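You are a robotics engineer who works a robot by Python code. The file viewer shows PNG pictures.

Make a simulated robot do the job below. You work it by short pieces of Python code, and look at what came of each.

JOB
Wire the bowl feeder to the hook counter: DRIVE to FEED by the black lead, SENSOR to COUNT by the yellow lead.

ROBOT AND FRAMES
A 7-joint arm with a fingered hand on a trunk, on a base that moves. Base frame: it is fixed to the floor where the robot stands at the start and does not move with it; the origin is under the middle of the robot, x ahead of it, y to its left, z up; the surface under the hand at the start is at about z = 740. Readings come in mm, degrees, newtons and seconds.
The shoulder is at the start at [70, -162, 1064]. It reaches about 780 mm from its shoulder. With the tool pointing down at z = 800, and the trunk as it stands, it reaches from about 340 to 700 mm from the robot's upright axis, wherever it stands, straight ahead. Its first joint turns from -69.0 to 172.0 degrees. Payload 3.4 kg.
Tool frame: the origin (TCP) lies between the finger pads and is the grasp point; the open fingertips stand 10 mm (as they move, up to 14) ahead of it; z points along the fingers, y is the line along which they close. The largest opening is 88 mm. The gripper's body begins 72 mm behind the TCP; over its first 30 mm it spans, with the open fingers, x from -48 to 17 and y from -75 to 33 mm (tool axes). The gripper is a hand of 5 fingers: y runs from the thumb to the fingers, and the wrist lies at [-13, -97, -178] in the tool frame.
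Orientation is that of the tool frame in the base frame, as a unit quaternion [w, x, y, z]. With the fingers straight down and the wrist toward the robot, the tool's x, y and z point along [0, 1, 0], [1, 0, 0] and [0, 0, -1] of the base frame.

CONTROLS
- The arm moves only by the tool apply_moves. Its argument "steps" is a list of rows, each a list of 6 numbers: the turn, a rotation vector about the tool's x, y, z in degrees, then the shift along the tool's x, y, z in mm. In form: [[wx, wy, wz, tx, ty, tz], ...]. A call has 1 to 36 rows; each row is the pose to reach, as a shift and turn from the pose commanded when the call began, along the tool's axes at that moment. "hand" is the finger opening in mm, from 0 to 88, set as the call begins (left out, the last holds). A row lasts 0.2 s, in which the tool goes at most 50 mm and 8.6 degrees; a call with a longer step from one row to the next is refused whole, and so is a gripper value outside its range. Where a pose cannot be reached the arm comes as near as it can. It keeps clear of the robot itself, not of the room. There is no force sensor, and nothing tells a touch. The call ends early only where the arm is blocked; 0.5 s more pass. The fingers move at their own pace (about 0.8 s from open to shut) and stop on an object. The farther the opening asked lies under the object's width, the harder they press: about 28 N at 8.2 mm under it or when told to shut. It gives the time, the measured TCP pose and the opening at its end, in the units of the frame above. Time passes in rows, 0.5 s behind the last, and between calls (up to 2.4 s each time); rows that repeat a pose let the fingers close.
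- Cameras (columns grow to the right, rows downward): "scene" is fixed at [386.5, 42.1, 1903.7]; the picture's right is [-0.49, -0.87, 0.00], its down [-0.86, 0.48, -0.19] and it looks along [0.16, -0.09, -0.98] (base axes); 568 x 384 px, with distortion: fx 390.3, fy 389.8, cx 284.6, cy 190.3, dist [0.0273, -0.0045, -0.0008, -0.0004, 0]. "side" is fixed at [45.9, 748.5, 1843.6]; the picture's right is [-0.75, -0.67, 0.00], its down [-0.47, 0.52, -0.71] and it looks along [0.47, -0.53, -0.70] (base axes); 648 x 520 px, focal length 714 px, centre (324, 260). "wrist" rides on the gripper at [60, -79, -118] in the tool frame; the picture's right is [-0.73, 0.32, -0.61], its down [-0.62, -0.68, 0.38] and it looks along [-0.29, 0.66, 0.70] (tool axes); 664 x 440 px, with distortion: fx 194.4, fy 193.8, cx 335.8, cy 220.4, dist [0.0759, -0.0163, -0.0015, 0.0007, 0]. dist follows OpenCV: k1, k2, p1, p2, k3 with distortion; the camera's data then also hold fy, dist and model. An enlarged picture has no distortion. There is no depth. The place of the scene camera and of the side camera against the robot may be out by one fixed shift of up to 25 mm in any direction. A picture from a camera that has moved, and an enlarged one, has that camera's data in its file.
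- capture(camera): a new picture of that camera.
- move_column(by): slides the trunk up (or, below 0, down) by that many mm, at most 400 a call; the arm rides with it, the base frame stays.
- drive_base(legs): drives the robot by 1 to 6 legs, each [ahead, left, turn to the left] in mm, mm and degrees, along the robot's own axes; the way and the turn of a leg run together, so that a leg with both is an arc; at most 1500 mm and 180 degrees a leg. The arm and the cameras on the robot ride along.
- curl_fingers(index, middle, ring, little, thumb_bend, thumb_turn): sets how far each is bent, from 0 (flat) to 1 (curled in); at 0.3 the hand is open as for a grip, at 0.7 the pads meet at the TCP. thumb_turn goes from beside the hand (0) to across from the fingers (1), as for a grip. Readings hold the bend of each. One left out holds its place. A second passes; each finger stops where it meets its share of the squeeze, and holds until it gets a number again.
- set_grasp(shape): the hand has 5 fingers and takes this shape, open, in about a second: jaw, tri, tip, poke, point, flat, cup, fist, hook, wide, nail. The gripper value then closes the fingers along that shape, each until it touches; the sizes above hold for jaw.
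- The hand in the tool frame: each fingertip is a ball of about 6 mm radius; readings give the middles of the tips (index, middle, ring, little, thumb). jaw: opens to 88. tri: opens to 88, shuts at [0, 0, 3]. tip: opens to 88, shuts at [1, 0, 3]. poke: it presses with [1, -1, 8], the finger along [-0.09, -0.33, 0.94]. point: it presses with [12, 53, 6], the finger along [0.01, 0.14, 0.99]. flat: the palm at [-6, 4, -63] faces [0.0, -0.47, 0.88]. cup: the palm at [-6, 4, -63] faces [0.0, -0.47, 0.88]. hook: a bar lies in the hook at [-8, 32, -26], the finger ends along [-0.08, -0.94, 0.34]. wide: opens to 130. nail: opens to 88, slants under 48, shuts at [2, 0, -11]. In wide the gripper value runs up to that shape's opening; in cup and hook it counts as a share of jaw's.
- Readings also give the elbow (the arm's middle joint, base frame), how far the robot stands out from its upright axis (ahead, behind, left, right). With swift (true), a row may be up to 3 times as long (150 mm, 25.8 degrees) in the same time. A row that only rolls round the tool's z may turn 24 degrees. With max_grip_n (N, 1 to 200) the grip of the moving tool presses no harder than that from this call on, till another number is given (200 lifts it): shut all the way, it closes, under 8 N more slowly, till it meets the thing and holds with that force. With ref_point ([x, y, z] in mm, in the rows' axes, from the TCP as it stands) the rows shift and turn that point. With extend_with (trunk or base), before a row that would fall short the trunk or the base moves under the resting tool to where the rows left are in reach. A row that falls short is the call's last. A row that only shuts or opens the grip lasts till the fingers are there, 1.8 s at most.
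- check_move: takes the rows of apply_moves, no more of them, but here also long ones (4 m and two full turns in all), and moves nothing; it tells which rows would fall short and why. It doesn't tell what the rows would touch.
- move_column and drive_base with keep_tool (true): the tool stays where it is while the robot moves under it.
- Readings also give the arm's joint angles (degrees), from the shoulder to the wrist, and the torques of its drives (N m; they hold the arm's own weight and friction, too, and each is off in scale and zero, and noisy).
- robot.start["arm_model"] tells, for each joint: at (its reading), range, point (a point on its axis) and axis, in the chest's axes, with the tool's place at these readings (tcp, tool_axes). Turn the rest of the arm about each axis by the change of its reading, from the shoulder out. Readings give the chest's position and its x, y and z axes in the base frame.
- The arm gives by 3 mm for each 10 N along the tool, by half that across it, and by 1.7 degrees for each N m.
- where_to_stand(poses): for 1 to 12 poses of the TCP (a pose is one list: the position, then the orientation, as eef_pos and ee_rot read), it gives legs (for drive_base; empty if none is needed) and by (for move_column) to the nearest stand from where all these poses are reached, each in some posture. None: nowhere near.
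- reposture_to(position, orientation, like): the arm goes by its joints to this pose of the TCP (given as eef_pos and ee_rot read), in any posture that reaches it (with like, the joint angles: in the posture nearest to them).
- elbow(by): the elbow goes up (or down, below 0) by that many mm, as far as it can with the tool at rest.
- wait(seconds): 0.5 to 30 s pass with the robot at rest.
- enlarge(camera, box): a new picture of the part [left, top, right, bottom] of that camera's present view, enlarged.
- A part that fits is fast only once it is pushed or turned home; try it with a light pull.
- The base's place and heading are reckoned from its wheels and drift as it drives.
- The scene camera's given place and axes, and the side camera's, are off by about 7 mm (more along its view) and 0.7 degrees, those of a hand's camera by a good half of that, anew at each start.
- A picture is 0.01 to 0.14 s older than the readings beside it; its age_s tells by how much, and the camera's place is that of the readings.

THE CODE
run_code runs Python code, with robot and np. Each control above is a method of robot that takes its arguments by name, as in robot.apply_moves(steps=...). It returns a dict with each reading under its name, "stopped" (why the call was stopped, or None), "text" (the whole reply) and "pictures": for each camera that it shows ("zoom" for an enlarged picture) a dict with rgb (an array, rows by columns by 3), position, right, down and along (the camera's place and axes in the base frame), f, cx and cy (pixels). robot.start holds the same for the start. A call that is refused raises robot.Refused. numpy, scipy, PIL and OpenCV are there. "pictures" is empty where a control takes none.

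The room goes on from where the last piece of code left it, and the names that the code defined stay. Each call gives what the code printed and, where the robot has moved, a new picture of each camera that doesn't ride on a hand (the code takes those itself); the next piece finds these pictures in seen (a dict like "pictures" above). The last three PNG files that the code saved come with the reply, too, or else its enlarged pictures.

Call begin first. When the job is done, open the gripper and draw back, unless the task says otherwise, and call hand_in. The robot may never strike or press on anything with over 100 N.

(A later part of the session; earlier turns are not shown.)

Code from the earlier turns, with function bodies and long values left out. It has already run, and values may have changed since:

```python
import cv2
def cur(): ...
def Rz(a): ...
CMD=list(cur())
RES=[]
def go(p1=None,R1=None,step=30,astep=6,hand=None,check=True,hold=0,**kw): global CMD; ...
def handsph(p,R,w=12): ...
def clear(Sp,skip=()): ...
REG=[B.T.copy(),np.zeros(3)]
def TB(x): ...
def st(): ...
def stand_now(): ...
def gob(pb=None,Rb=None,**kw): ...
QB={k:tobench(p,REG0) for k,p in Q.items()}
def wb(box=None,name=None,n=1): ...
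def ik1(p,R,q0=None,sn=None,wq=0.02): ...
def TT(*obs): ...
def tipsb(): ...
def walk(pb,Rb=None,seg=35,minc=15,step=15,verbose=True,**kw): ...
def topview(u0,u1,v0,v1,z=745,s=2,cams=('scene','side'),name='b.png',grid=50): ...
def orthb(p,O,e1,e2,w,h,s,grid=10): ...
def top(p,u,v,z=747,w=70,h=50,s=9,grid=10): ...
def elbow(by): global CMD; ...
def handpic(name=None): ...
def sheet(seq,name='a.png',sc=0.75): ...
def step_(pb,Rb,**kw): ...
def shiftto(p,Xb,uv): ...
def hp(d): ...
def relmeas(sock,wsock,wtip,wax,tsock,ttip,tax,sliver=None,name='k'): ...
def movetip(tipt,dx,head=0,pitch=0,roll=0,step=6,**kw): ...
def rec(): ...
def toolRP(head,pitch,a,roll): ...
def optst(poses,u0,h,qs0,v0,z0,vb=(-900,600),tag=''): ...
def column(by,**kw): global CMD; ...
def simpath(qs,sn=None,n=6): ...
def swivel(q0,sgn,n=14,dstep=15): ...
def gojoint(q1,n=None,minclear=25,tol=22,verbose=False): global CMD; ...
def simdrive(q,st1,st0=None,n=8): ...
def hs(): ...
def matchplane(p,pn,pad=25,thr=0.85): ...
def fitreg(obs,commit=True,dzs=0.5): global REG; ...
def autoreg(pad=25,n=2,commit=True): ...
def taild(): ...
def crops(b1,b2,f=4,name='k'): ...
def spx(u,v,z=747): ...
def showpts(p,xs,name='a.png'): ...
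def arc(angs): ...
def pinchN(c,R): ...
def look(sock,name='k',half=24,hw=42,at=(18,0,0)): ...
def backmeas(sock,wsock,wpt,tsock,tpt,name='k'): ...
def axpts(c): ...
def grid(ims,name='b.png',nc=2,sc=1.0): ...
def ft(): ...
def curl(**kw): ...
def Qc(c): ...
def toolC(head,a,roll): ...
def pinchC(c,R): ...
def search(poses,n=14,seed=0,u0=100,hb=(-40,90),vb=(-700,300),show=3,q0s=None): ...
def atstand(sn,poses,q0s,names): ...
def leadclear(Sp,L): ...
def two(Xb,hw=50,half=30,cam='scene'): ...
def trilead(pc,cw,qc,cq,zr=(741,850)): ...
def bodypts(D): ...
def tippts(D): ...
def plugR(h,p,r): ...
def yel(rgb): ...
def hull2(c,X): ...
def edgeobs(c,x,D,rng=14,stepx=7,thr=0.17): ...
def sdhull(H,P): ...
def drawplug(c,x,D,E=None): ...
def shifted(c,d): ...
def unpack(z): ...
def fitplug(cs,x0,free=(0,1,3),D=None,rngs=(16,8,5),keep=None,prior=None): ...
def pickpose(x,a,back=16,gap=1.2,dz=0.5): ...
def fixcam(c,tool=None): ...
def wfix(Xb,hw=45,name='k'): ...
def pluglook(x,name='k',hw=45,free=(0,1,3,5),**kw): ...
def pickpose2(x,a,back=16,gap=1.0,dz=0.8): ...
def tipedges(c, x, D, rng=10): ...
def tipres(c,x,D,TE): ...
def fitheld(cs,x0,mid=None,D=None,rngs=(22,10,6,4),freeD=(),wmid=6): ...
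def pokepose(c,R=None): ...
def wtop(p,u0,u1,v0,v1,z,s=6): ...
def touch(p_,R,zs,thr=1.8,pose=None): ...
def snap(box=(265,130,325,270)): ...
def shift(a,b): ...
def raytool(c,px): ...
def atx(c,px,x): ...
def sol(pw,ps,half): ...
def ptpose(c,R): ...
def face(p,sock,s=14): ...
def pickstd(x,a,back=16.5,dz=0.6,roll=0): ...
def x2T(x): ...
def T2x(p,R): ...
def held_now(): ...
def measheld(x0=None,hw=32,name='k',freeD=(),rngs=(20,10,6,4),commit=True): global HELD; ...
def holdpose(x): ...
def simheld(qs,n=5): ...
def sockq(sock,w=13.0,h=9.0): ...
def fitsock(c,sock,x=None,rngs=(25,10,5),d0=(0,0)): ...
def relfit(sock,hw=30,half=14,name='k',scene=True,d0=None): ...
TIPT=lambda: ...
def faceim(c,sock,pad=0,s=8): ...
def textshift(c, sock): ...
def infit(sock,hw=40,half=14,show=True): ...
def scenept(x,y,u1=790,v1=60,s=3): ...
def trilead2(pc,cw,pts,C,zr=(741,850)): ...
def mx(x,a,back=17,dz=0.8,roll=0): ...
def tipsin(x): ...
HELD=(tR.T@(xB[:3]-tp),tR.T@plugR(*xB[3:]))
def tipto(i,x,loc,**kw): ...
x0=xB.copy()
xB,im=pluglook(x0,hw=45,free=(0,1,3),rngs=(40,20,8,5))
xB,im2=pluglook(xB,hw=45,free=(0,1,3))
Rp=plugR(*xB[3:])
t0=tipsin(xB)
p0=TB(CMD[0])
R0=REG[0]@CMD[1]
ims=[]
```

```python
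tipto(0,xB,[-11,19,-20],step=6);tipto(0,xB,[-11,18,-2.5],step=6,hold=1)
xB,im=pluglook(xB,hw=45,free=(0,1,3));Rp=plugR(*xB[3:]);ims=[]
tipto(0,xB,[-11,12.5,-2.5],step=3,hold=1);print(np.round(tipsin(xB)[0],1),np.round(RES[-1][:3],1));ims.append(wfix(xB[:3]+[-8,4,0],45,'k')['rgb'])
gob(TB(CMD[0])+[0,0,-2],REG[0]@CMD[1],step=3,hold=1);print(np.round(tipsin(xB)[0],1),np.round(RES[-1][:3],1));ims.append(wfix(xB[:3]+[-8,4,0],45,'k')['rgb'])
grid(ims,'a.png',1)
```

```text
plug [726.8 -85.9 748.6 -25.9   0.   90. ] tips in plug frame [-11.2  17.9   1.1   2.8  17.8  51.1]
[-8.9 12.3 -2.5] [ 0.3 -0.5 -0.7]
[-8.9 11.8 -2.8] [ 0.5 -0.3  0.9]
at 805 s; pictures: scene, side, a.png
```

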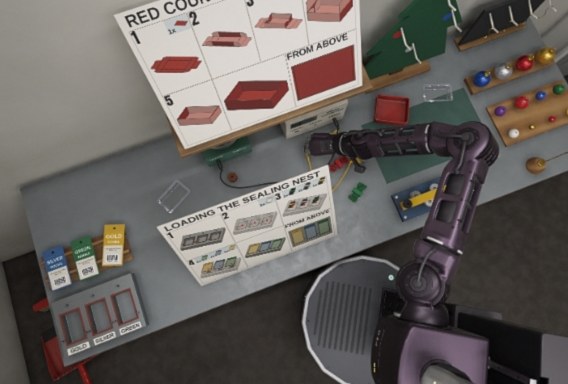

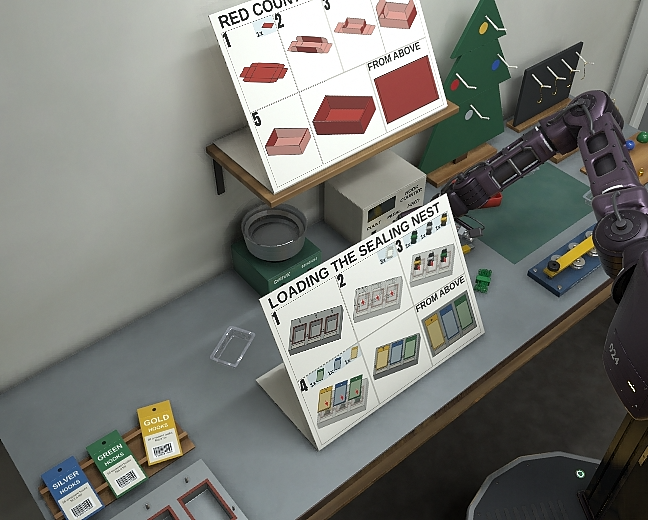

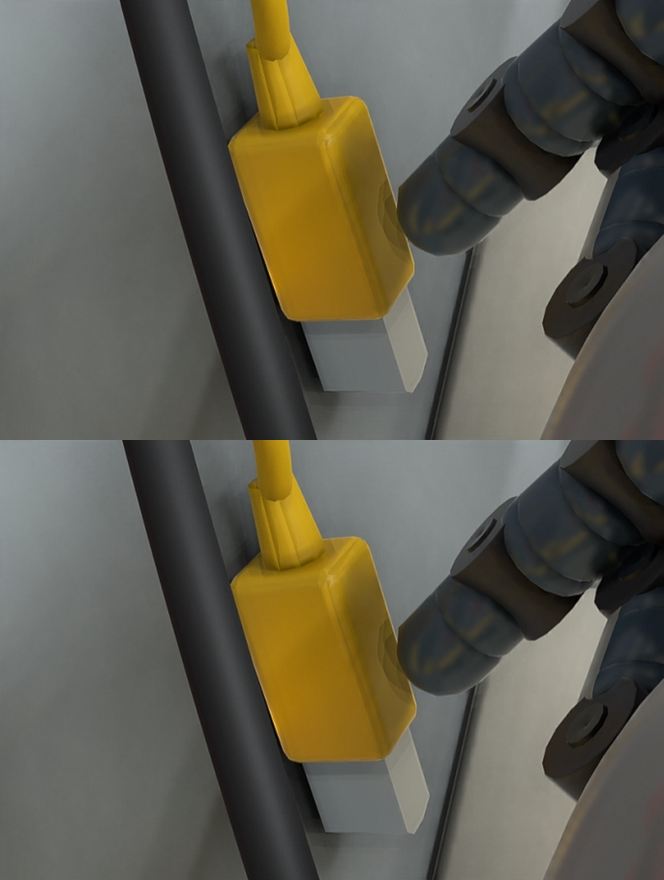

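```python
p0=TB(CMD[0]);R0=REG[0]@CMD[1];ims=[]
for lat,h in [(-5,-0.5),(-10,-1.5),(-15,-3),(-20,-5.5)]:
    gob(p0+Rp@[0,h,lat],R0,step=3,check=False);print(np.round(tipsin(xB)[0],1),np.round(RES[-1][:3],1));ims.append(wfix(xB[:3]+[-8,8,0],50,'k')['rgb'])
grid(ims,'a.png',2,0.75)
```

```text
[-9.8 12.  -4.6] [-2.1 -2.4  1.6]
[ -9.6   7.9 -11.9] [-0.6 -0.6 -1.6]
[ -8.    6.6 -16. ] [ 0.2 -2.3 -1.4]
[ -9.9   4.6 -22.6] [-0.4  0.1 -0.9]
at 808 s; pictures: scene, side, a.png
```

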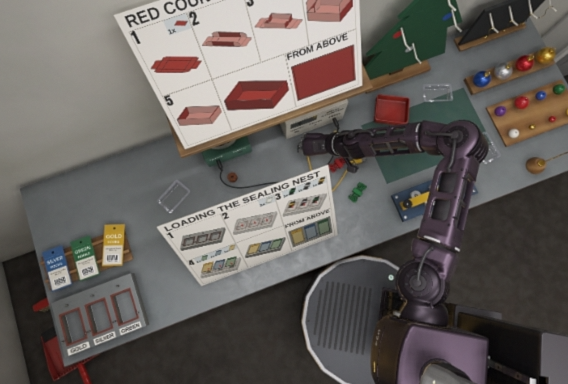

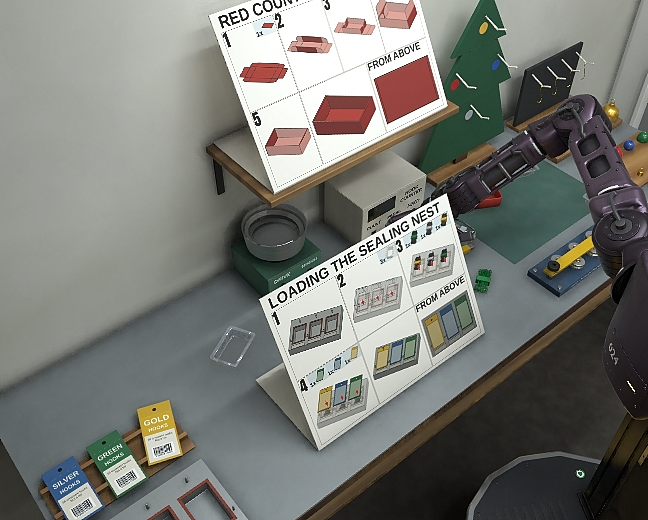

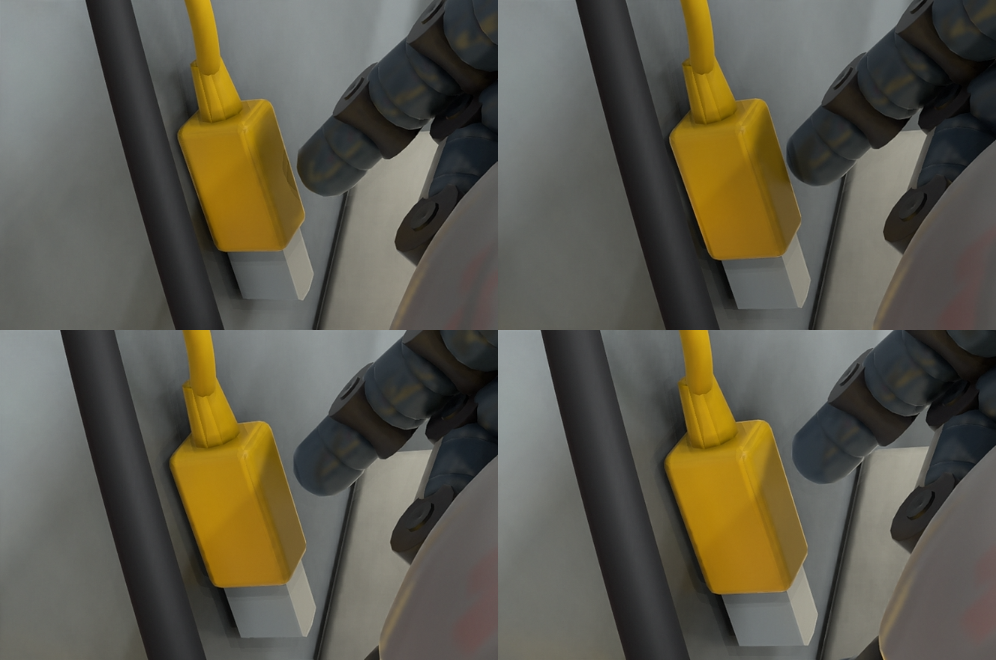

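```python
tipto(0,xB,[-11,25,-22],step=6)
sn=stand_now()
for h in (0,20,35):
  for a in (15,30):
    for r in (45,-45):
        P=mx([722,-92,753,h],a,back=12,dz=0,roll=r);q,t=ik1(*P);print(h,a,r,'thumb dz %.0f'%(-P[1][2,1]*12),t[:150])
```

```text
0 15 45 thumb dz 8 q [ 55  86 -75  93  73 -70 -29] err 0.5 elbow [ 553. -259. 1040.] wrist [677. -45. 950.] arm [(31.7, 'sign', 8), (38.4, 'counter', 0)] hand [(-2.8, 't
0 15 -45 thumb dz -9 q [-53  87 -15  69  59  73  17] err 3.9 elbow [ 532. -301. 1028.] wrist [ 676. -287.  809.] arm [(-2.7, 'tray', 5), (7.5, 'table', 2)] hand [(0.1, 'go
0 30 45 thumb dz 8 q [-19  81   2 104  55 -71 -30] err 1.9 elbow [ 536. -289. 1011.] wrist [635. -56. 939.] arm [(16.9, 'sign', 6), (50.0, 'leg', 5)] hand [(-3.5, 'table
0 30 -45 thumb dz -9 q [  61   92 -133   82   77   72   -7] err 5.2 elbow [ 531. -303. 1042.] wrist [ 633. -278.  801.] arm [(-9.7, 'table', 2), (7.2, 'silver', 5)] hand [
20 15 45 thumb dz 8 q [ 44  89 -66  97  74 -63 -47] err 0.7 elbow [ 547. -276. 1050.] wrist [664. -64. 950.] arm [(30.6, 'sign', 7), (50.3, 'counter', 0)] hand [(-2.9, 't
20 15 -45 thumb dz -9 q [-24  70  -3  47   2  81  47] err 7.8 elbow [ 507. -306.  954.] wrist [ 730. -289.  816.] arm [(0.6, 'tray', 5), (3.4, 'counter', 0)] hand [(-0.5, '
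20 30 45 thumb dz 8 q [ 110   98 -133  108   58  -57  -48] err 1.2 elbow [ 526. -311. 1038.] wrist [627. -89. 940.] arm [(16.4, 'sign', 5), (71.2, 'leg', 5)] hand [(-3.0,
20 30 -45 thumb dz -9 q [-39  75  -5  57  27  75  25] err 6.4 elbow [ 507. -321.  979.] wrist [ 701. -296.  805.] arm [(-14.1, 'silver', 2), (-12.4, 'tray', 5)] hand [(-1.8
35 15 45 thumb dz 8 q [  98   93 -120  100   75  -61  -63] err 0.6 elbow [ 539. -291. 1050.] wrist [658. -80. 950.] arm [(34.4, 'sign', 6), (56.6, 'counter', 0)] hand [(-
35 15 -45 thumb dz -9 q [-25  74  -5  51   0  81  45] err 22.8 elbow [ 516. -304.  972.] wrist [ 738. -275.  835.] arm [(-1.1, 'counter', 1), (7.4, 'tree', 5)] hand [(4.4, 
35 30 45 thumb dz 8 q [  74   99 -103  108   64  -45  -64] err 0.5 elbow [ 522. -320. 1063.] wrist [ 628. -114.  940.] arm [(28.2, 'sign', 5), (77.5, 'counter', 0)] hand 
35 30 -45 thumb dz -9 q [-28  69   2  50   1  81  37] err 13.3 elbow [ 503. -312.  954.] wrist [ 725. -290.  816.] arm [(-5.9, 'silver', 2), (0.4, 'tray', 5)] hand [(1.7, '
at 810 s; pictures: scene, side
```

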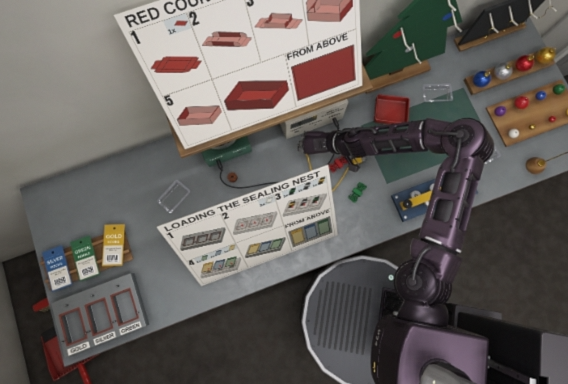

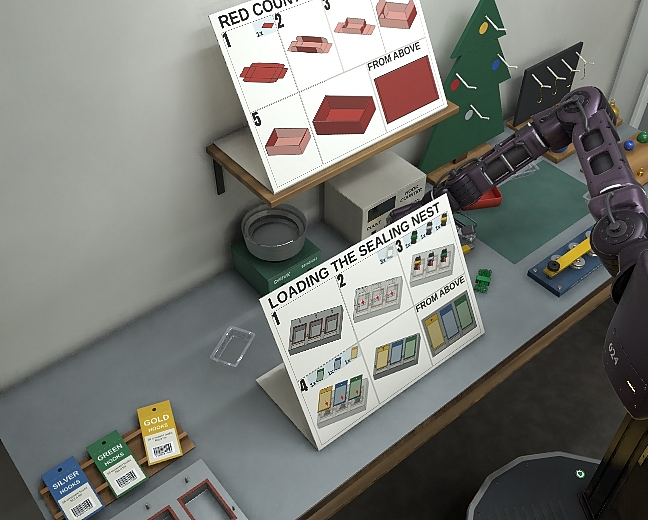

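```python
go(hand=26,hold=3,check=False)
x0=xB.copy();x0[:3]+=Rp@[0,0,3]
xB,im=pluglook(x0,hw=45,free=(0,1,3),rngs=(40,20,8,5))
Pg=mx(xB,20,back=13,dz=2.5);print(ik1(*Pg)[1],clear(handsph(*Pg,26))[:3])
walk(Pg[0]+[0,0,20],Pg[1],step=8)
xB,im2=pluglook(xB,hw=45,free=(0,1,3),rngs=(30,16,8,5));grid([im,im2],'a.png',1)
```

```text
plug [725.6 -87.3 748.6 -25.3   0.   90. ] tips in plug frame [ -9.6  26.2 -15.5   0.4  24.5  22.9]
q [ 57 103 -95 107  28 -19  43] err 0.0 elbow [ 513. -330. 1083.] wrist [ 625. -156.  920.] arm [(62.9, 'sign', 5), (67.8, 'counter', 0)] hand [(3.2, 'table', 17), (23.8, 'gold', 18)] [(2.8, 'table', 17), (19.4, 'gold', 18), (24.7, 'counter', 11)]
tcp [712.8 -82.2 774.1] res [-0.5 -0.7  0.1  0.2  0.3  0.1] w 27.3 J [ 59 105 -94 110  36 -21  35] elbow [ 509. -340. 1091.] cz 1064.6 | arm [(56.4, 'sign', 2), (71.9, 'counter', 0)] hand [(23.2, 'table', 17), (26.6, 'counter', 11)]
plug [727.5 -86.1 748.6 -25.6   0.   90. ] tips in plug frame [-13.9  24.3 -16.5 -14.3  22.7  23.2]
at 813 s; pictures: scene, side, a.png
```

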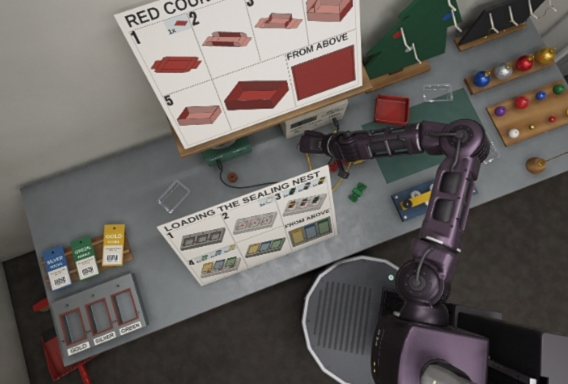

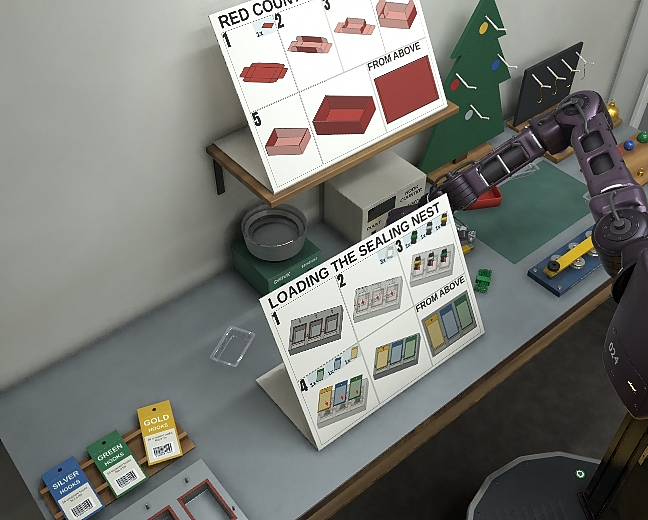

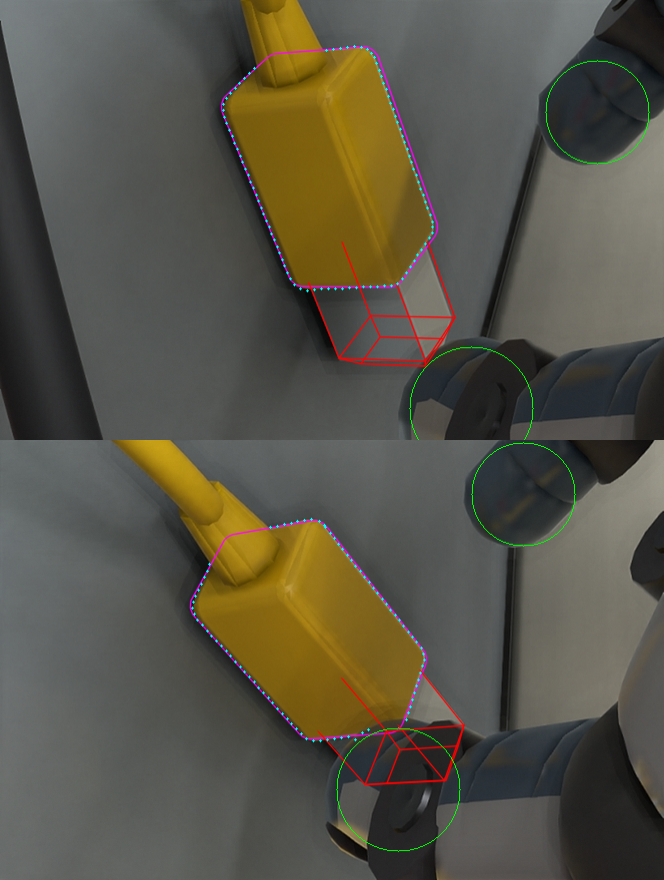

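```python
def midto(x,loc,**kw):
    d=plugR(*x[3:])@(np.array(loc,float)-tipsin(x).mean(0));gob(TB(CMD[0])+d,REG[0]@CMD[1],**kw)
def sethold(x):
    global HELD
    tp,tR=TB(cur()[0]),REG[0]@cur()[1];HELD=(tR.T@(x[:3]-tp),tR.T@plugR(*x[3:]))
midto(xB,[-13,12,0.5],step=6);midto(xB,[-13,3.3,0.5],step=4,hold=1);print(np.round(tipsin(xB),1))
go(hand=0,max_grip_n=14,hold=6,check=False);print(np.round(tipsin(xB),1));sethold(xB)
a_=wfix(xB[:3]+plugR(*xB[3:])@[-15,0,0],40,'k')
gob(TB(CMD[0])+[0,0,15],REG[0]@CMD[1],step=5,hold=1)
x=held_now();b_=wfix(x[:3]+plugR(*x[3:])@[-15,0,0],40,'k2');grid([a_['rgb'],b_['rgb']],'a.png',1);st()
```

```text
[[-12.    4.9 -19.6]
 [-12.4   3.3  20. ]]
[[-13.2   3.7  -8.5]
 [-12.6   3.8  10.8]]
tcp [717.9 -81.  769.5] res [ 1.6 -1.3  0.4  0.1  0.2  0.1] w 7.9 J [ 58 104 -94 109  36 -20  36] elbow [ 512. -336. 1088.] cz 1064.6 | arm [(58.8, 'sign', 5), (66.6, 'counter', 0)] hand [(19.2, 'table', 17), (22.1, 'counter', 11)]
at 818 s; pictures: scene, side, a.png
```

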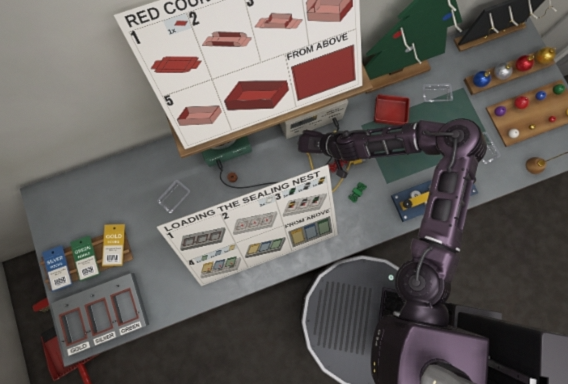

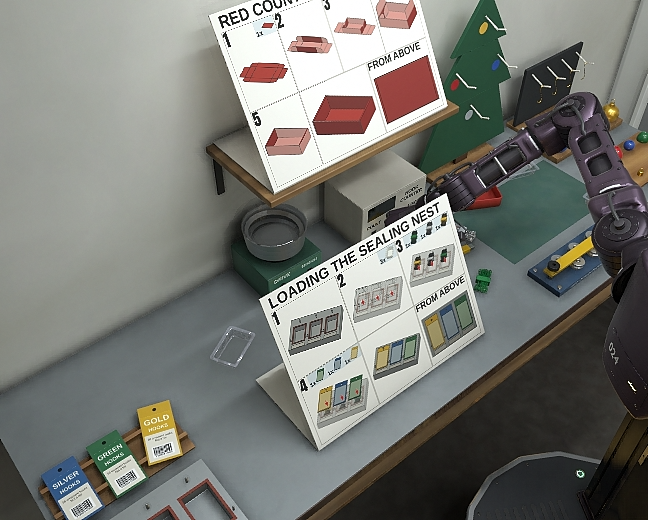

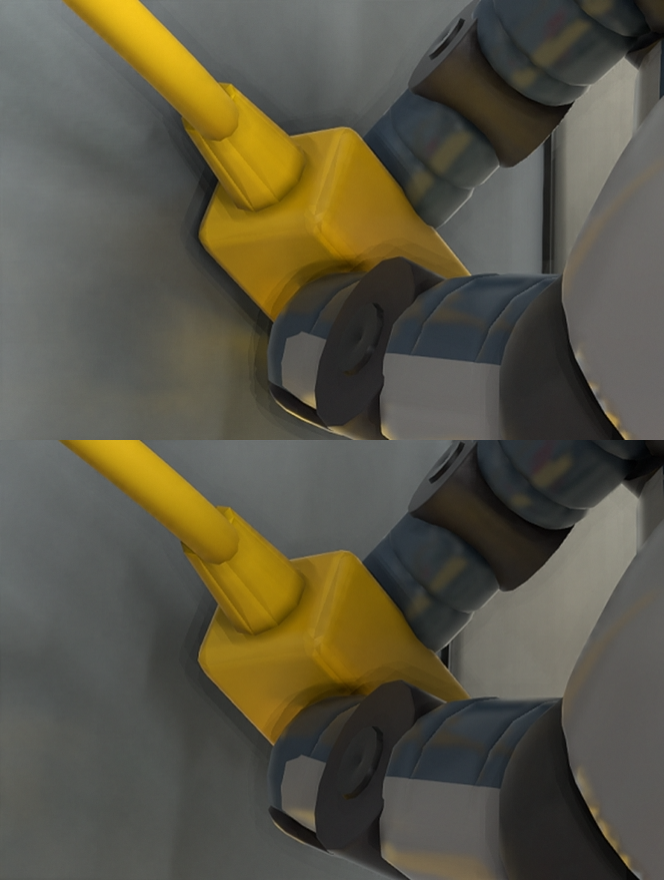

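```python
ims=[]
for xt in ([728,-86,765,0,0,75],[728,-86,767,15,0,57],[728,-86,767,18,0,40]):
    P=holdpose(xt);q,t=ik1(*P);print(t);walk(*P,step=8,minc=14)
    x=held_now();ims.append(wfix(x[:3]+plugR(*x[3:])@[-15,0,0],40,'k')['rgb'])
print(np.round(tipsb(),1));grid(ims,'a.png',2,0.75)
```

```text
q [ 67 101 -93  99  92 -33 -43] err 0.0 elbow [ 518. -325. 1076.] wrist [ 668. -143.  959.] arm [(47.7, 'counter', 0), (55.9, 'shelf', 7)] hand [(18.1, 'table', 0), (30.2, 'gold', 17)]
tcp [713.7 -84.3 771. ] res [-1.1 -0.1  0.1 -0.   0.2  0. ] w 7.6 J [ 36 103 -69 101  97 -26 -42] elbow [ 526. -314. 1104.] cz 1063.6 | arm [(49.4, 'shelf', 8), (50.2, 'counter', 0)] hand [(20.8, 'table', 0), (26.3, 'counter', 11)]
q [ 46  95 -69  99  83 -50 -50] err 0.2 elbow [ 536. -297. 1074.] wrist [669. -96. 970.] arm [(39.7, 'sign', 5), (47.1, 'shelf', 7)] hand [(16.0, 'table', 0), (32.8, 'gold', 17)]
tcp [714.8 -87.6 772.5] res [ 0.3 -1.8  0.5 -0.2 -0.4  0.2] w 7.6 J [ 34  97 -59 101  83 -49 -48] elbow [ 539. -298. 1082.] cz 1063.6 | arm [(35.8, 'sign', 5), (46.3, 'shelf', 7)] hand [(18.2, 'table', 0), (33.9, 'gold', 17)]
q [  8  85 -24  99  65 -73 -46] err 1.9 elbow [ 546. -273. 1031.] wrist [654. -45. 959.] arm [(16.0, 'sign', 7), (57.4, 'counter', 0)] hand [(11.6, 'table', 0), (34.6, 'gold', 17)]
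tcp [714.3 -86.2 772.2] res [ 0.1 -0.4  0.8 -0.1  0.  -0.2] w 7.8 J [ 35  93 -56 101  74 -60 -44] elbow [ 546. -286. 1064.] cz 1063.6 | arm [(23.1, 'sign', 6), (53.8, 'shelf', 5)] hand [(16.2, 'table', 0), (35.9, 'gold', 17)]
Traceback (most recent call last):
  File "code235", line 3, in <module>
    P=holdpose(xt);q,t=ik1(*P);print(t);walk(*P,step=8,minc=14)
                                        ~~~~^^^^^^^^^^^^^^^^^^^
  File "code36", line 12, in walk
    if c[0]<minc: st();raise RuntimeError('next step too near %s'%(c,))
                       ^^^^^^^^^^^^^^^^^^^^^^^^^^^^^^^^^^^^^^^^^^^^^^^^
RuntimeError: next step too near (12.5, 'sign', 7)
at 823 s; pictures: scene, side, 2192_zoom.png, 2198_zoom.png
```

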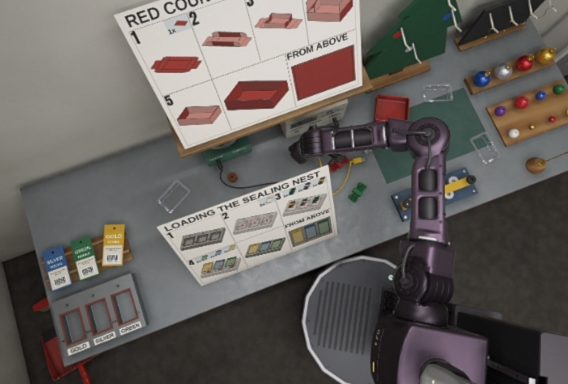

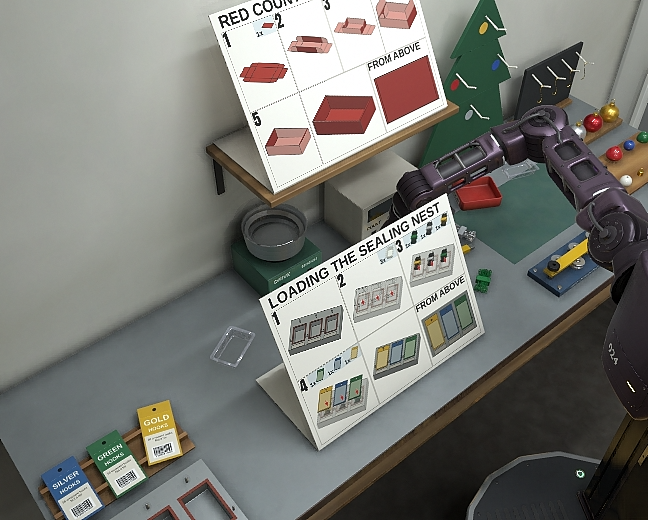

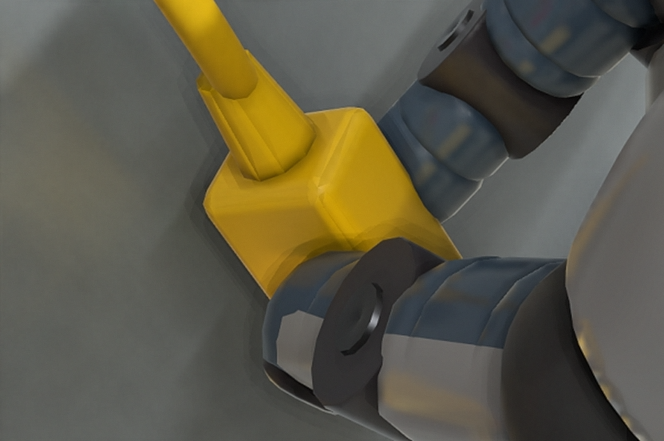

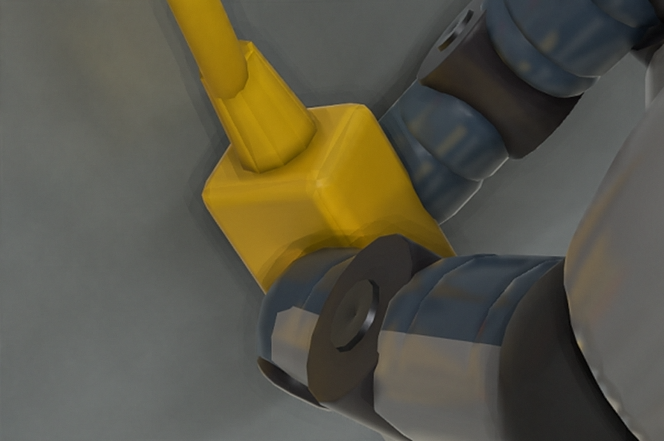

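```python
x=held_now();print(np.round(x,1));print(np.round(tipsb(),1))
xt=np.array([734,-90,757,20,0,41]);P=holdpose(xt);q,t=ik1(*P);print(t);print(clear(handsph(*P,8))[:3])
Pn=holdpose([734,-90,758,18,0,48]);walk(*Pn,step=6,minc=14);walk(*P,step=6,minc=14);print(np.round(tipsb(),1))
x=held_now();grid([wfix(x[:3]+plugR(*x[3:])@[-15,0,0],50,'k')['rgb']],'a.png',1)
```

```text
[728.2 -86.7 767.8  16.3   0.1  48.4]
[[713.1 -82.  764.9]
 [696.8 -61.4 811.2]
 [705.9 -54.2 820.5]
 [711.5 -47.4 826.4]
 [716.8 -95.8 777.5]]
q [ -2  85 -15  98  65 -70 -49] err 1.1 elbow [ 544. -277. 1027.] wrist [659. -54. 950.] arm [(25.5, 'sign', 7), (51.1, 'counter', 0)] hand [(2.1, 'table', 0), (25.4, 'gold', 17)]
[(4.1, 'table', 0), (26.4, 'gold', 17), (34.1, 'counter', 16)]
tcp [719.8 -89.6 760.3] res [-0.3  0.3 -2.1  0.1  0.1  0.1] w 7.8 J [ 34  92 -57  99  74 -58 -47] elbow [ 547. -284. 1061.] cz 1063.6 | arm [(32.2, 'sign', 7), (50.0, 'counter', 0)] hand [(6.1, 'table', 0), (27.3, 'gold', 17)]
tcp [722.4 -89.2 760.8] res [ 2.6  0.4  0.   0.  -0.2 -0.1] w 7.9 J [ 34  88 -56 100  67 -66 -45] elbow [ 551. -274. 1046.] cz 1063.6 | arm [(20.8, 'sign', 7), (54.7, 'counter', 0)] hand [(4.3, 'table', 0), (28.1, 'gold', 17)]
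[[721.3 -85.9 753. ]
 [701.8 -61.  795.8]
 [710.1 -52.2 804.5]
 [714.9 -44.4 809.7]
 [726.3 -97.3 767.5]]
at 825 s; pictures: scene, side, a.png
```

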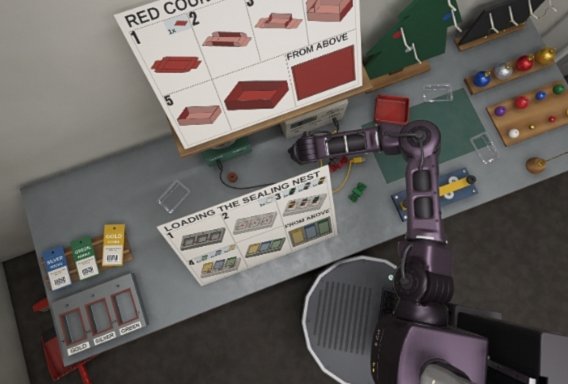

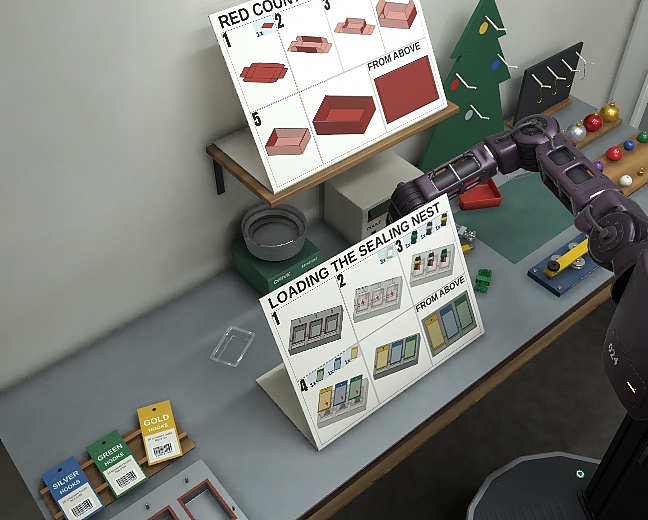

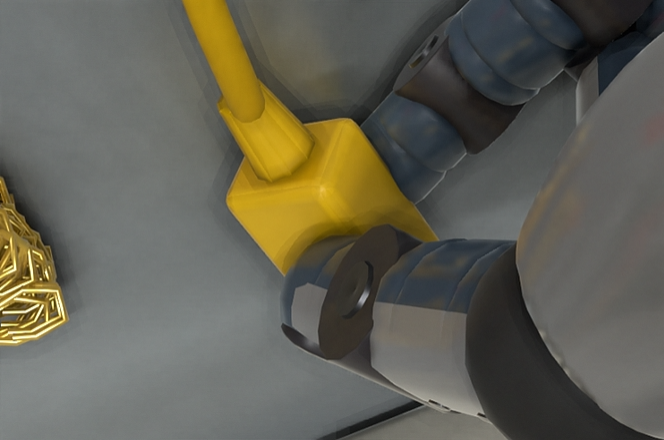

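```python
R0=REG[0]@CMD[1];gob(TB(CMD[0])+[0,0,-2.5],R0,step=3)
go(hand=15,hold=3,check=False);x=held_now();ims=[wfix(x[:3]+plugR(*x[3:])@[-15,0,0],55,'k')['rgb']];print(np.round(tipsb()[[0,4]],1))
left=Rz(20)@[0,1,0.]
gob(TB(CMD[0])+left*8+[0,0,2],R0,step=3);ims.append(wfix(x[:3]+plugR(*x[3:])@[-15,0,0],55,'k')['rgb']);st()
grid(ims,'a.png',1)
```

```text
[[718.3 -82.2 747.1]
 [724.6 -99.  767.5]]
tcp [715.5 -82.3 759.4] res [-2.4  0.1 -0.9  0.1 -0.  -0.2] w 17.9 J [ 35  87 -55 100  66 -68 -44] elbow [ 552. -270. 1042.] cz 1063.6 | arm [(17.2, 'sign', 7), (57.6, 'counter', 0)] hand [(1.5, 'table', 0), (32.9, 'gold', 17)]
at 828 s; pictures: scene, side, a.png
```

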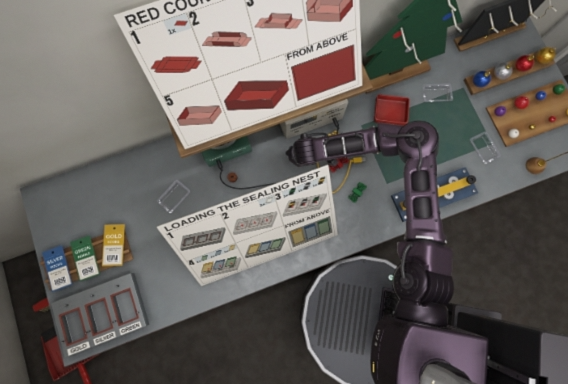

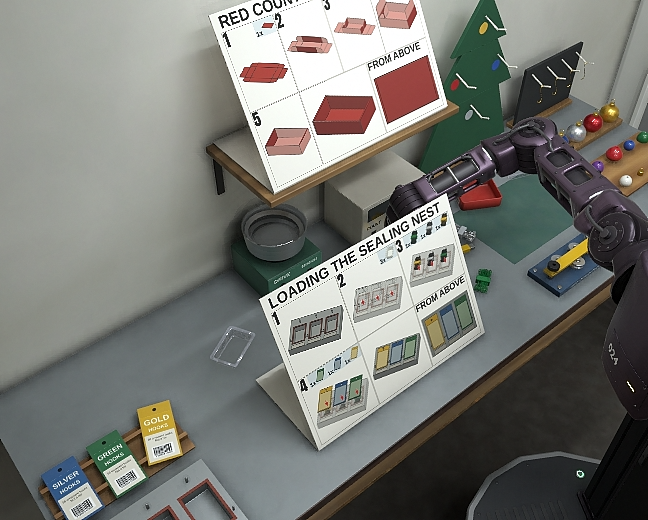

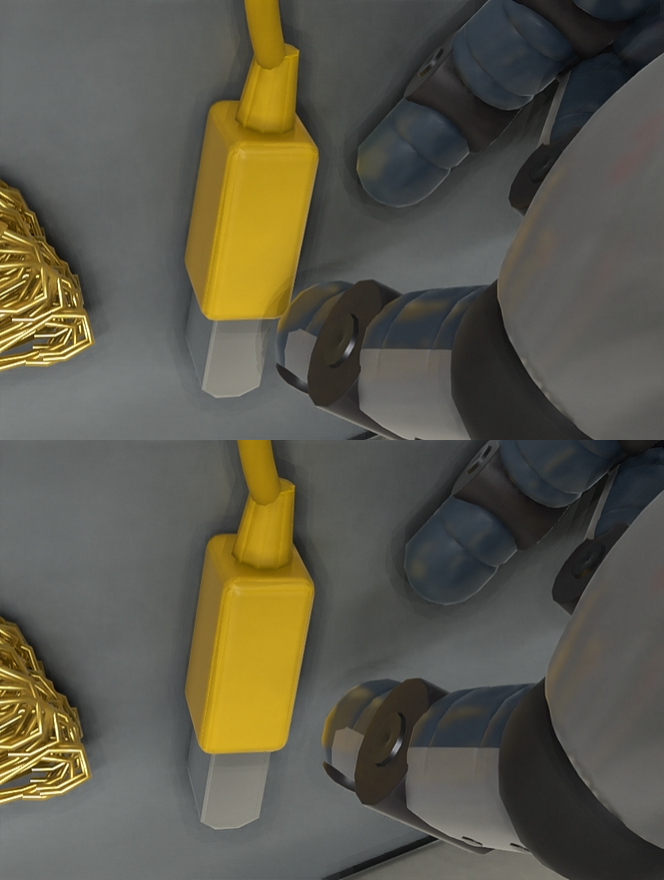

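```python
walk(TB(CMD[0])+[4,-8,22],step=8,minc=12)
P=mx([728,-86,790,0],22,back=13,dz=0,roll=15);walk(*P,step=10,minc=12)
sn=stand_now()
qs=[np.array(q,float) for q in ([75,85,-100,100,-40,-20,-60],[70,70,-90,90,60,-30,-140],[12,76,-78,72,-98,-28,12],[72,62,-115,82,-28,-11,-58])]
for (u,v,h) in [(705,50,90),(705,20,75),(710,-20,60),(710,-20,75),(715,60,75)]:
    P=pickstd(np.array([u,v,748.6,h,0,90]),35,16.8,0.8);print((u,v,h),clear(handsph(*P,24))[:3])
    search([P],n=4,show=1,u0=93,q0s=qs)
```

```text
tcp [720.7 -90.5 782.5] res [-1.3 -0.2  0.2  0.1 -0.1 -0.1] w 17.9 J [ 36  90 -54 102  69 -69 -47] elbow [ 549. -279. 1055.] cz 1063.6 | arm [(14.3, 'sign', 7), (50.7, 'shelf', 5)] hand [(24.0, 'table', 0), (35.2, 'counter', 16)]
tcp [713.4 -84.9 792.8] res [-0.8  0.4  0.   0.3 -0.  -0. ] w 17.9 J [ 36 106 -68 104  93 -26 -38] elbow [ 519. -322. 1117.] cz 1063.6 | arm [(42.5, 'shelf', 5), (54.2, 'sign', 5)] hand [(29.1, 'counter', 11), (42.3, 'table', 0)]
(705, 50, 90) [(1.0, 'table', 17), (12.1, 'leg', 27), (34.9, 'counter', 7)]
  cost 123.5 [  93. -252.   44.  937.]
       [  77   53  -82   96 -142   61  -67] el [ 561. -339.  895.] [(15.3, 'leg', 2), (19.4, 'sign', 5)]
(705, 20, 75) [(1.0, 'table', 17), (6.4, 'leg', 27), (33.5, 'sign', 29)]
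  cost 305.1 [  93. -224.   43.  964.]
       [  80   56  -92  105 -149   70  -46] el [ 557. -339.  930.] [(-3.9, 'sign', 5), (11.2, 'leg', 2)]
(710, -20, 60) [(1.0, 'table', 17), (15.8, 'leg', 27), (24.8, 'sign', 26)]
  cost 380.1 [ 93. -67.  21. 953.]
       [  89   52 -103  112 -148   71  -41] el [ 491. -332.  944.] [(-15.8, 'sign', 5), (21.3, 'leg', 2)]
(710, -20, 75) [(1.0, 'table', 17), (27.3, 'counter', 2), (31.8, 'gold', 12)]
  cost 50.1 [  93. -171.   27.  965.]
       [  78   49  -89  105 -150   66  -54] el [ 521. -372.  919.] [(16.9, 'sign', 5), (34.6, 'leg', 2)]
(715, 60, 75) [(1.0, 'table', 17), (3.6, 'leg', 26), (42.2, 'sign', 29)]
  cost 418.1 [  93. -300.   63.  918.]
       [  83   67  -87   98 -142   75  -50] el [ 577. -303.  903.] [(5.1, 'sign', 5), (6.3, 'leg', 5)]
at 832 s; pictures: scene, side
```

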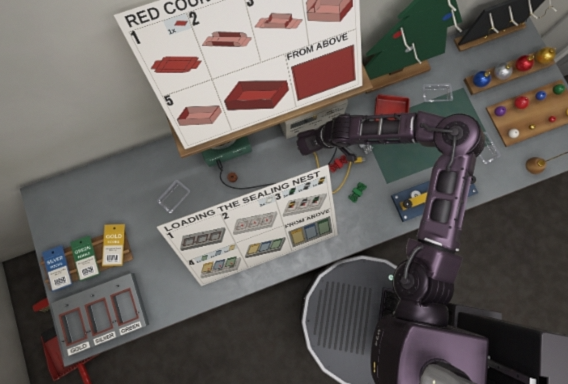

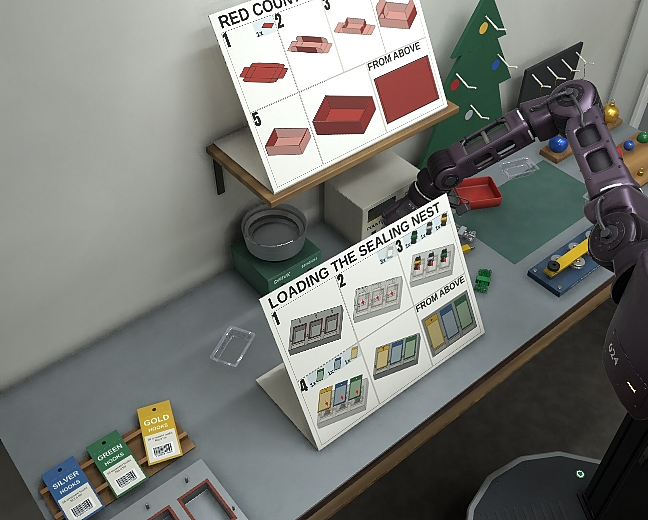

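```python
import glob,os
fs=sorted(glob.glob('*_zoom.png'),key=lambda f:int(f.split('_')[0]));print(len(fs),fs[:3],os.getcwd())
from PIL import Image
cand=[]
for f in fs:
    n=int(f.split('_')[0])
    im=np.array(Image.open(f).convert('RGB').resize((166,110))).astype(int)
    m=(im[...,0]>140)&(im[...,1]>100)&(im[...,2]<60)&(im[...,0]-im[...,1]<70)
    cand.append((n,int(m.sum()),f))
print([(n,c) for n,c,f in cand if c>120][:150])
```

```text
0 [] /workdir/runs/start0
[]
at 832 s; pictures: none, as the robot has not moved
```

```python
print(os.listdir('.')[:40]);print(len(os.listdir('.')))
print(list(QB.keys()))
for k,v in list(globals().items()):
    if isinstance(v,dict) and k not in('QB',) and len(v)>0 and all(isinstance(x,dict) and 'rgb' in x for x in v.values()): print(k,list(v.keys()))
```

```text
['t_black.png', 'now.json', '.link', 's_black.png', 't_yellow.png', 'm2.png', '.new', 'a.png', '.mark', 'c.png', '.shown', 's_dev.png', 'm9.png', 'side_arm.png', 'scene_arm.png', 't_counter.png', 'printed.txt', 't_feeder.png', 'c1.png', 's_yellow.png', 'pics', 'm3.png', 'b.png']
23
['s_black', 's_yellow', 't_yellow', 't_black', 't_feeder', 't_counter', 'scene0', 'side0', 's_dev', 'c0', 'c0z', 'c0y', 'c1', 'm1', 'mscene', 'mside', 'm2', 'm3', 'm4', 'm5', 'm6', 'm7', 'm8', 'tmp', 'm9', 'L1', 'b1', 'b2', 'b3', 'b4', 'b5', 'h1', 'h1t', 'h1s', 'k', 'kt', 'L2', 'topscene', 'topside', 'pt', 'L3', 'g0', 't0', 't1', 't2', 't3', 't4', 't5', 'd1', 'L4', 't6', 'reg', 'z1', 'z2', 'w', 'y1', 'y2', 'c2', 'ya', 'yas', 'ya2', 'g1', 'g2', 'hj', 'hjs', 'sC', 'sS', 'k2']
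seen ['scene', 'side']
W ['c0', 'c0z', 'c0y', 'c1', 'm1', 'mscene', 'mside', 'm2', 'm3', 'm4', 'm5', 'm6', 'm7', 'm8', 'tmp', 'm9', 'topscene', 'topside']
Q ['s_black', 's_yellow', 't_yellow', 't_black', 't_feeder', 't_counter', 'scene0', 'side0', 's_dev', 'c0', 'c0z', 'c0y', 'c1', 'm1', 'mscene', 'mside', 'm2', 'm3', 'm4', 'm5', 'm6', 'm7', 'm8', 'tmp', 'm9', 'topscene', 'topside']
at 832 s; pictures: none, as the robot has not moved
```

```python
ks=['t_yellow','s_yellow','y1','y2','ya','yas','ya2','g1']
ims=[cv2.resize(QB[k]['rgb'],(560,380)) for k in ks];grid(ims,'a.png',2)
print(len(os.listdir('pics')),sorted(os.listdir('pics'))[:10])
```

```text
2570 ['000_scene.json', '000_scene.png', '000_side.json', '000_side.png', '000_wrist.json', '000_wrist.png', '001_scene.json', '001_scene.png', '001_side.json', '001_side.png']
at 832 s; pictures: a.png
```

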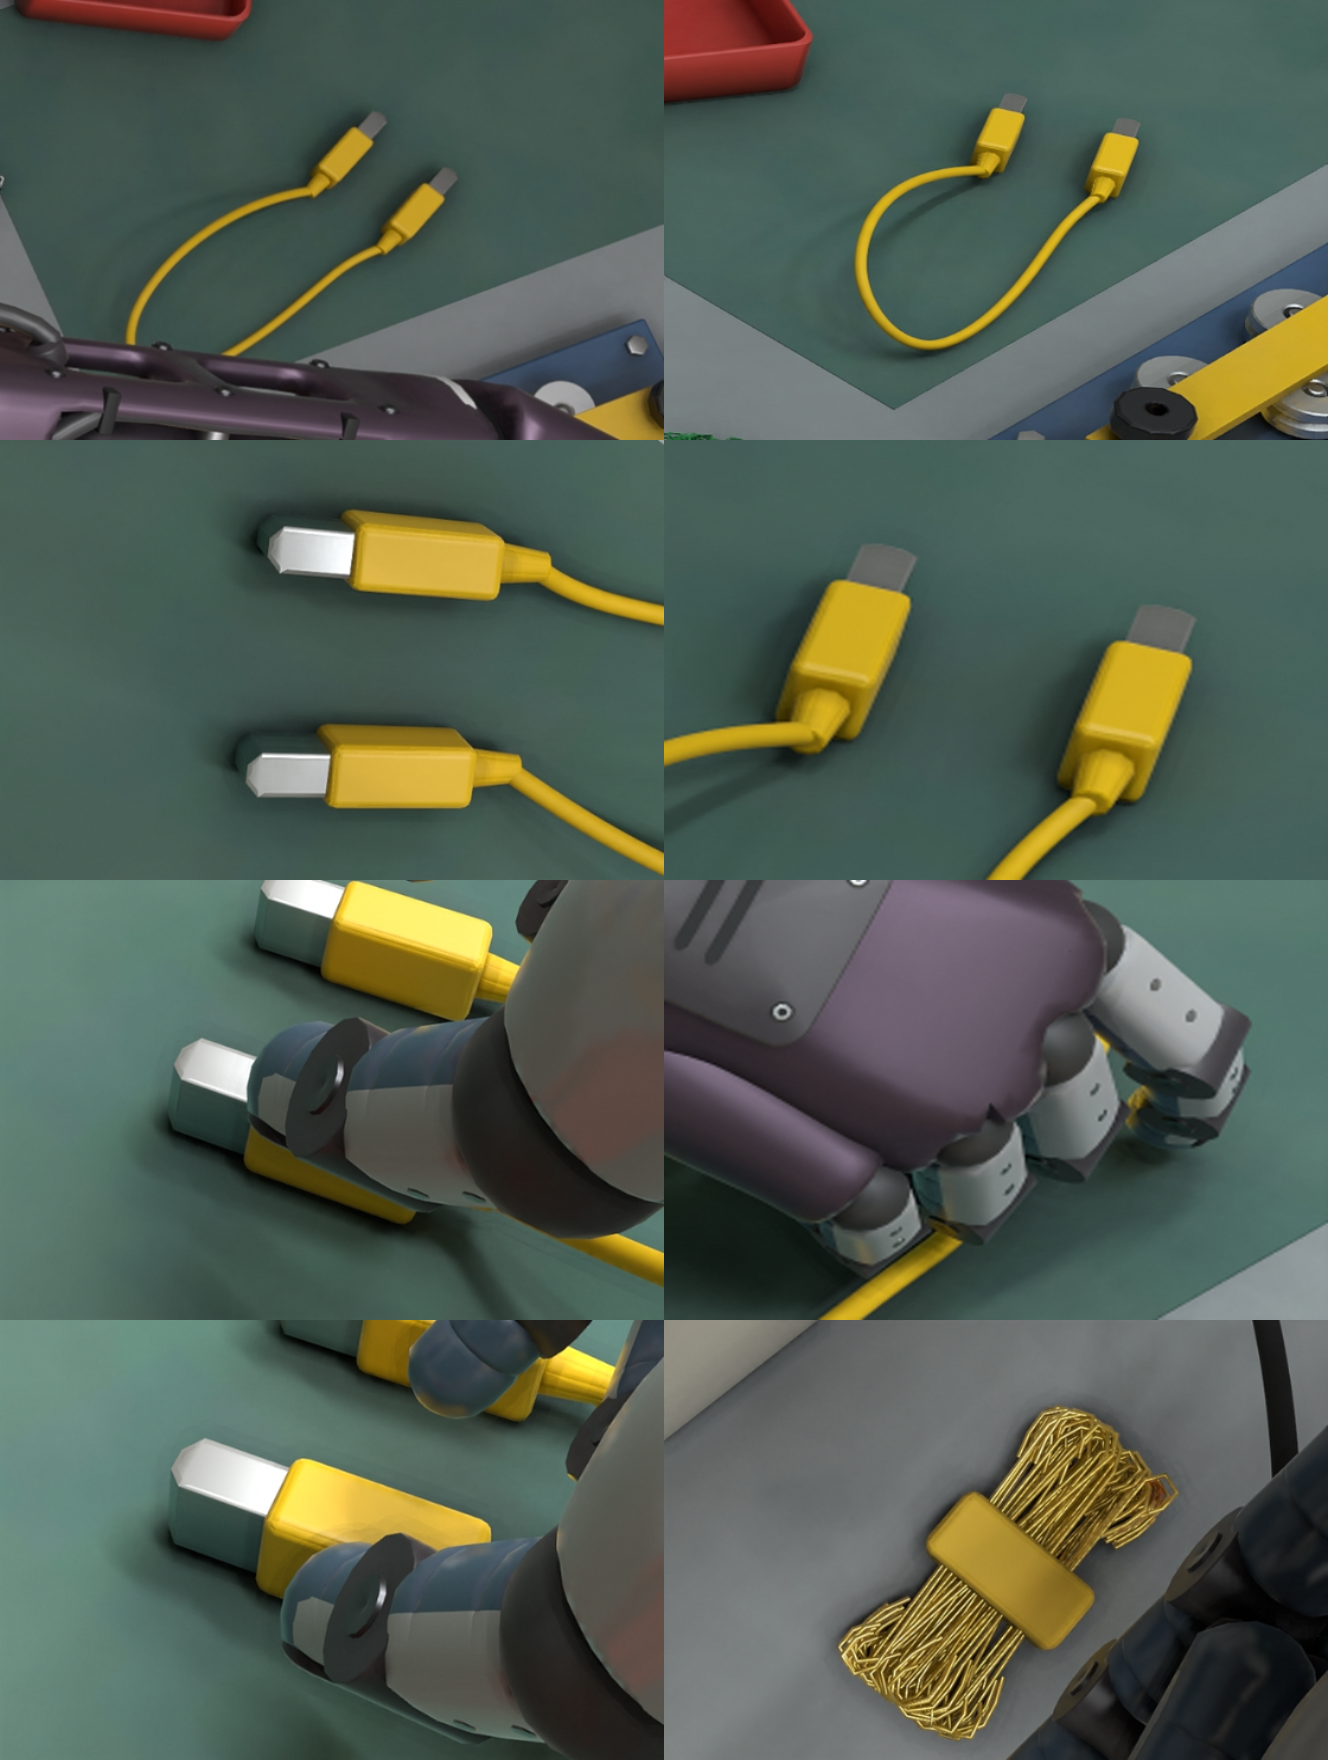

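```python
go(hand=26,hold=2,check=False)
P=mx([730,-92,775,-20],22,back=13,dz=0,roll=0);walk(*P,step=10,minc=12)
xB,im=pluglook(np.array([730,-98,748.6,-25,0,90]),hw=50,free=(0,1,3),rngs=(45,25,12,6))
wb(None,'w',1);grid([im,QB['w']['rgb']],'a.png',1)
```

```text
tcp [715.2 -87.9 777.3] res [-2.  -0.4 -0.6 -0.   0.   0. ] w 28.0 J [ 58 107 -94 110  41 -17  25] elbow [ 504. -345. 1094.] cz 1063.6 | arm [(66.9, 'sign', 5), (70.4, 'counter', 0)] hand [(25.9, 'counter', 11), (26.8, 'gold', 17)]
plug [ 725.  -101.4  748.6  -11.8    0.    90. ] tips in plug frame [ -8.7  26.7 -29.9 -14.2  25.8   8.4]
at 835 s; pictures: scene, side, a.png
```

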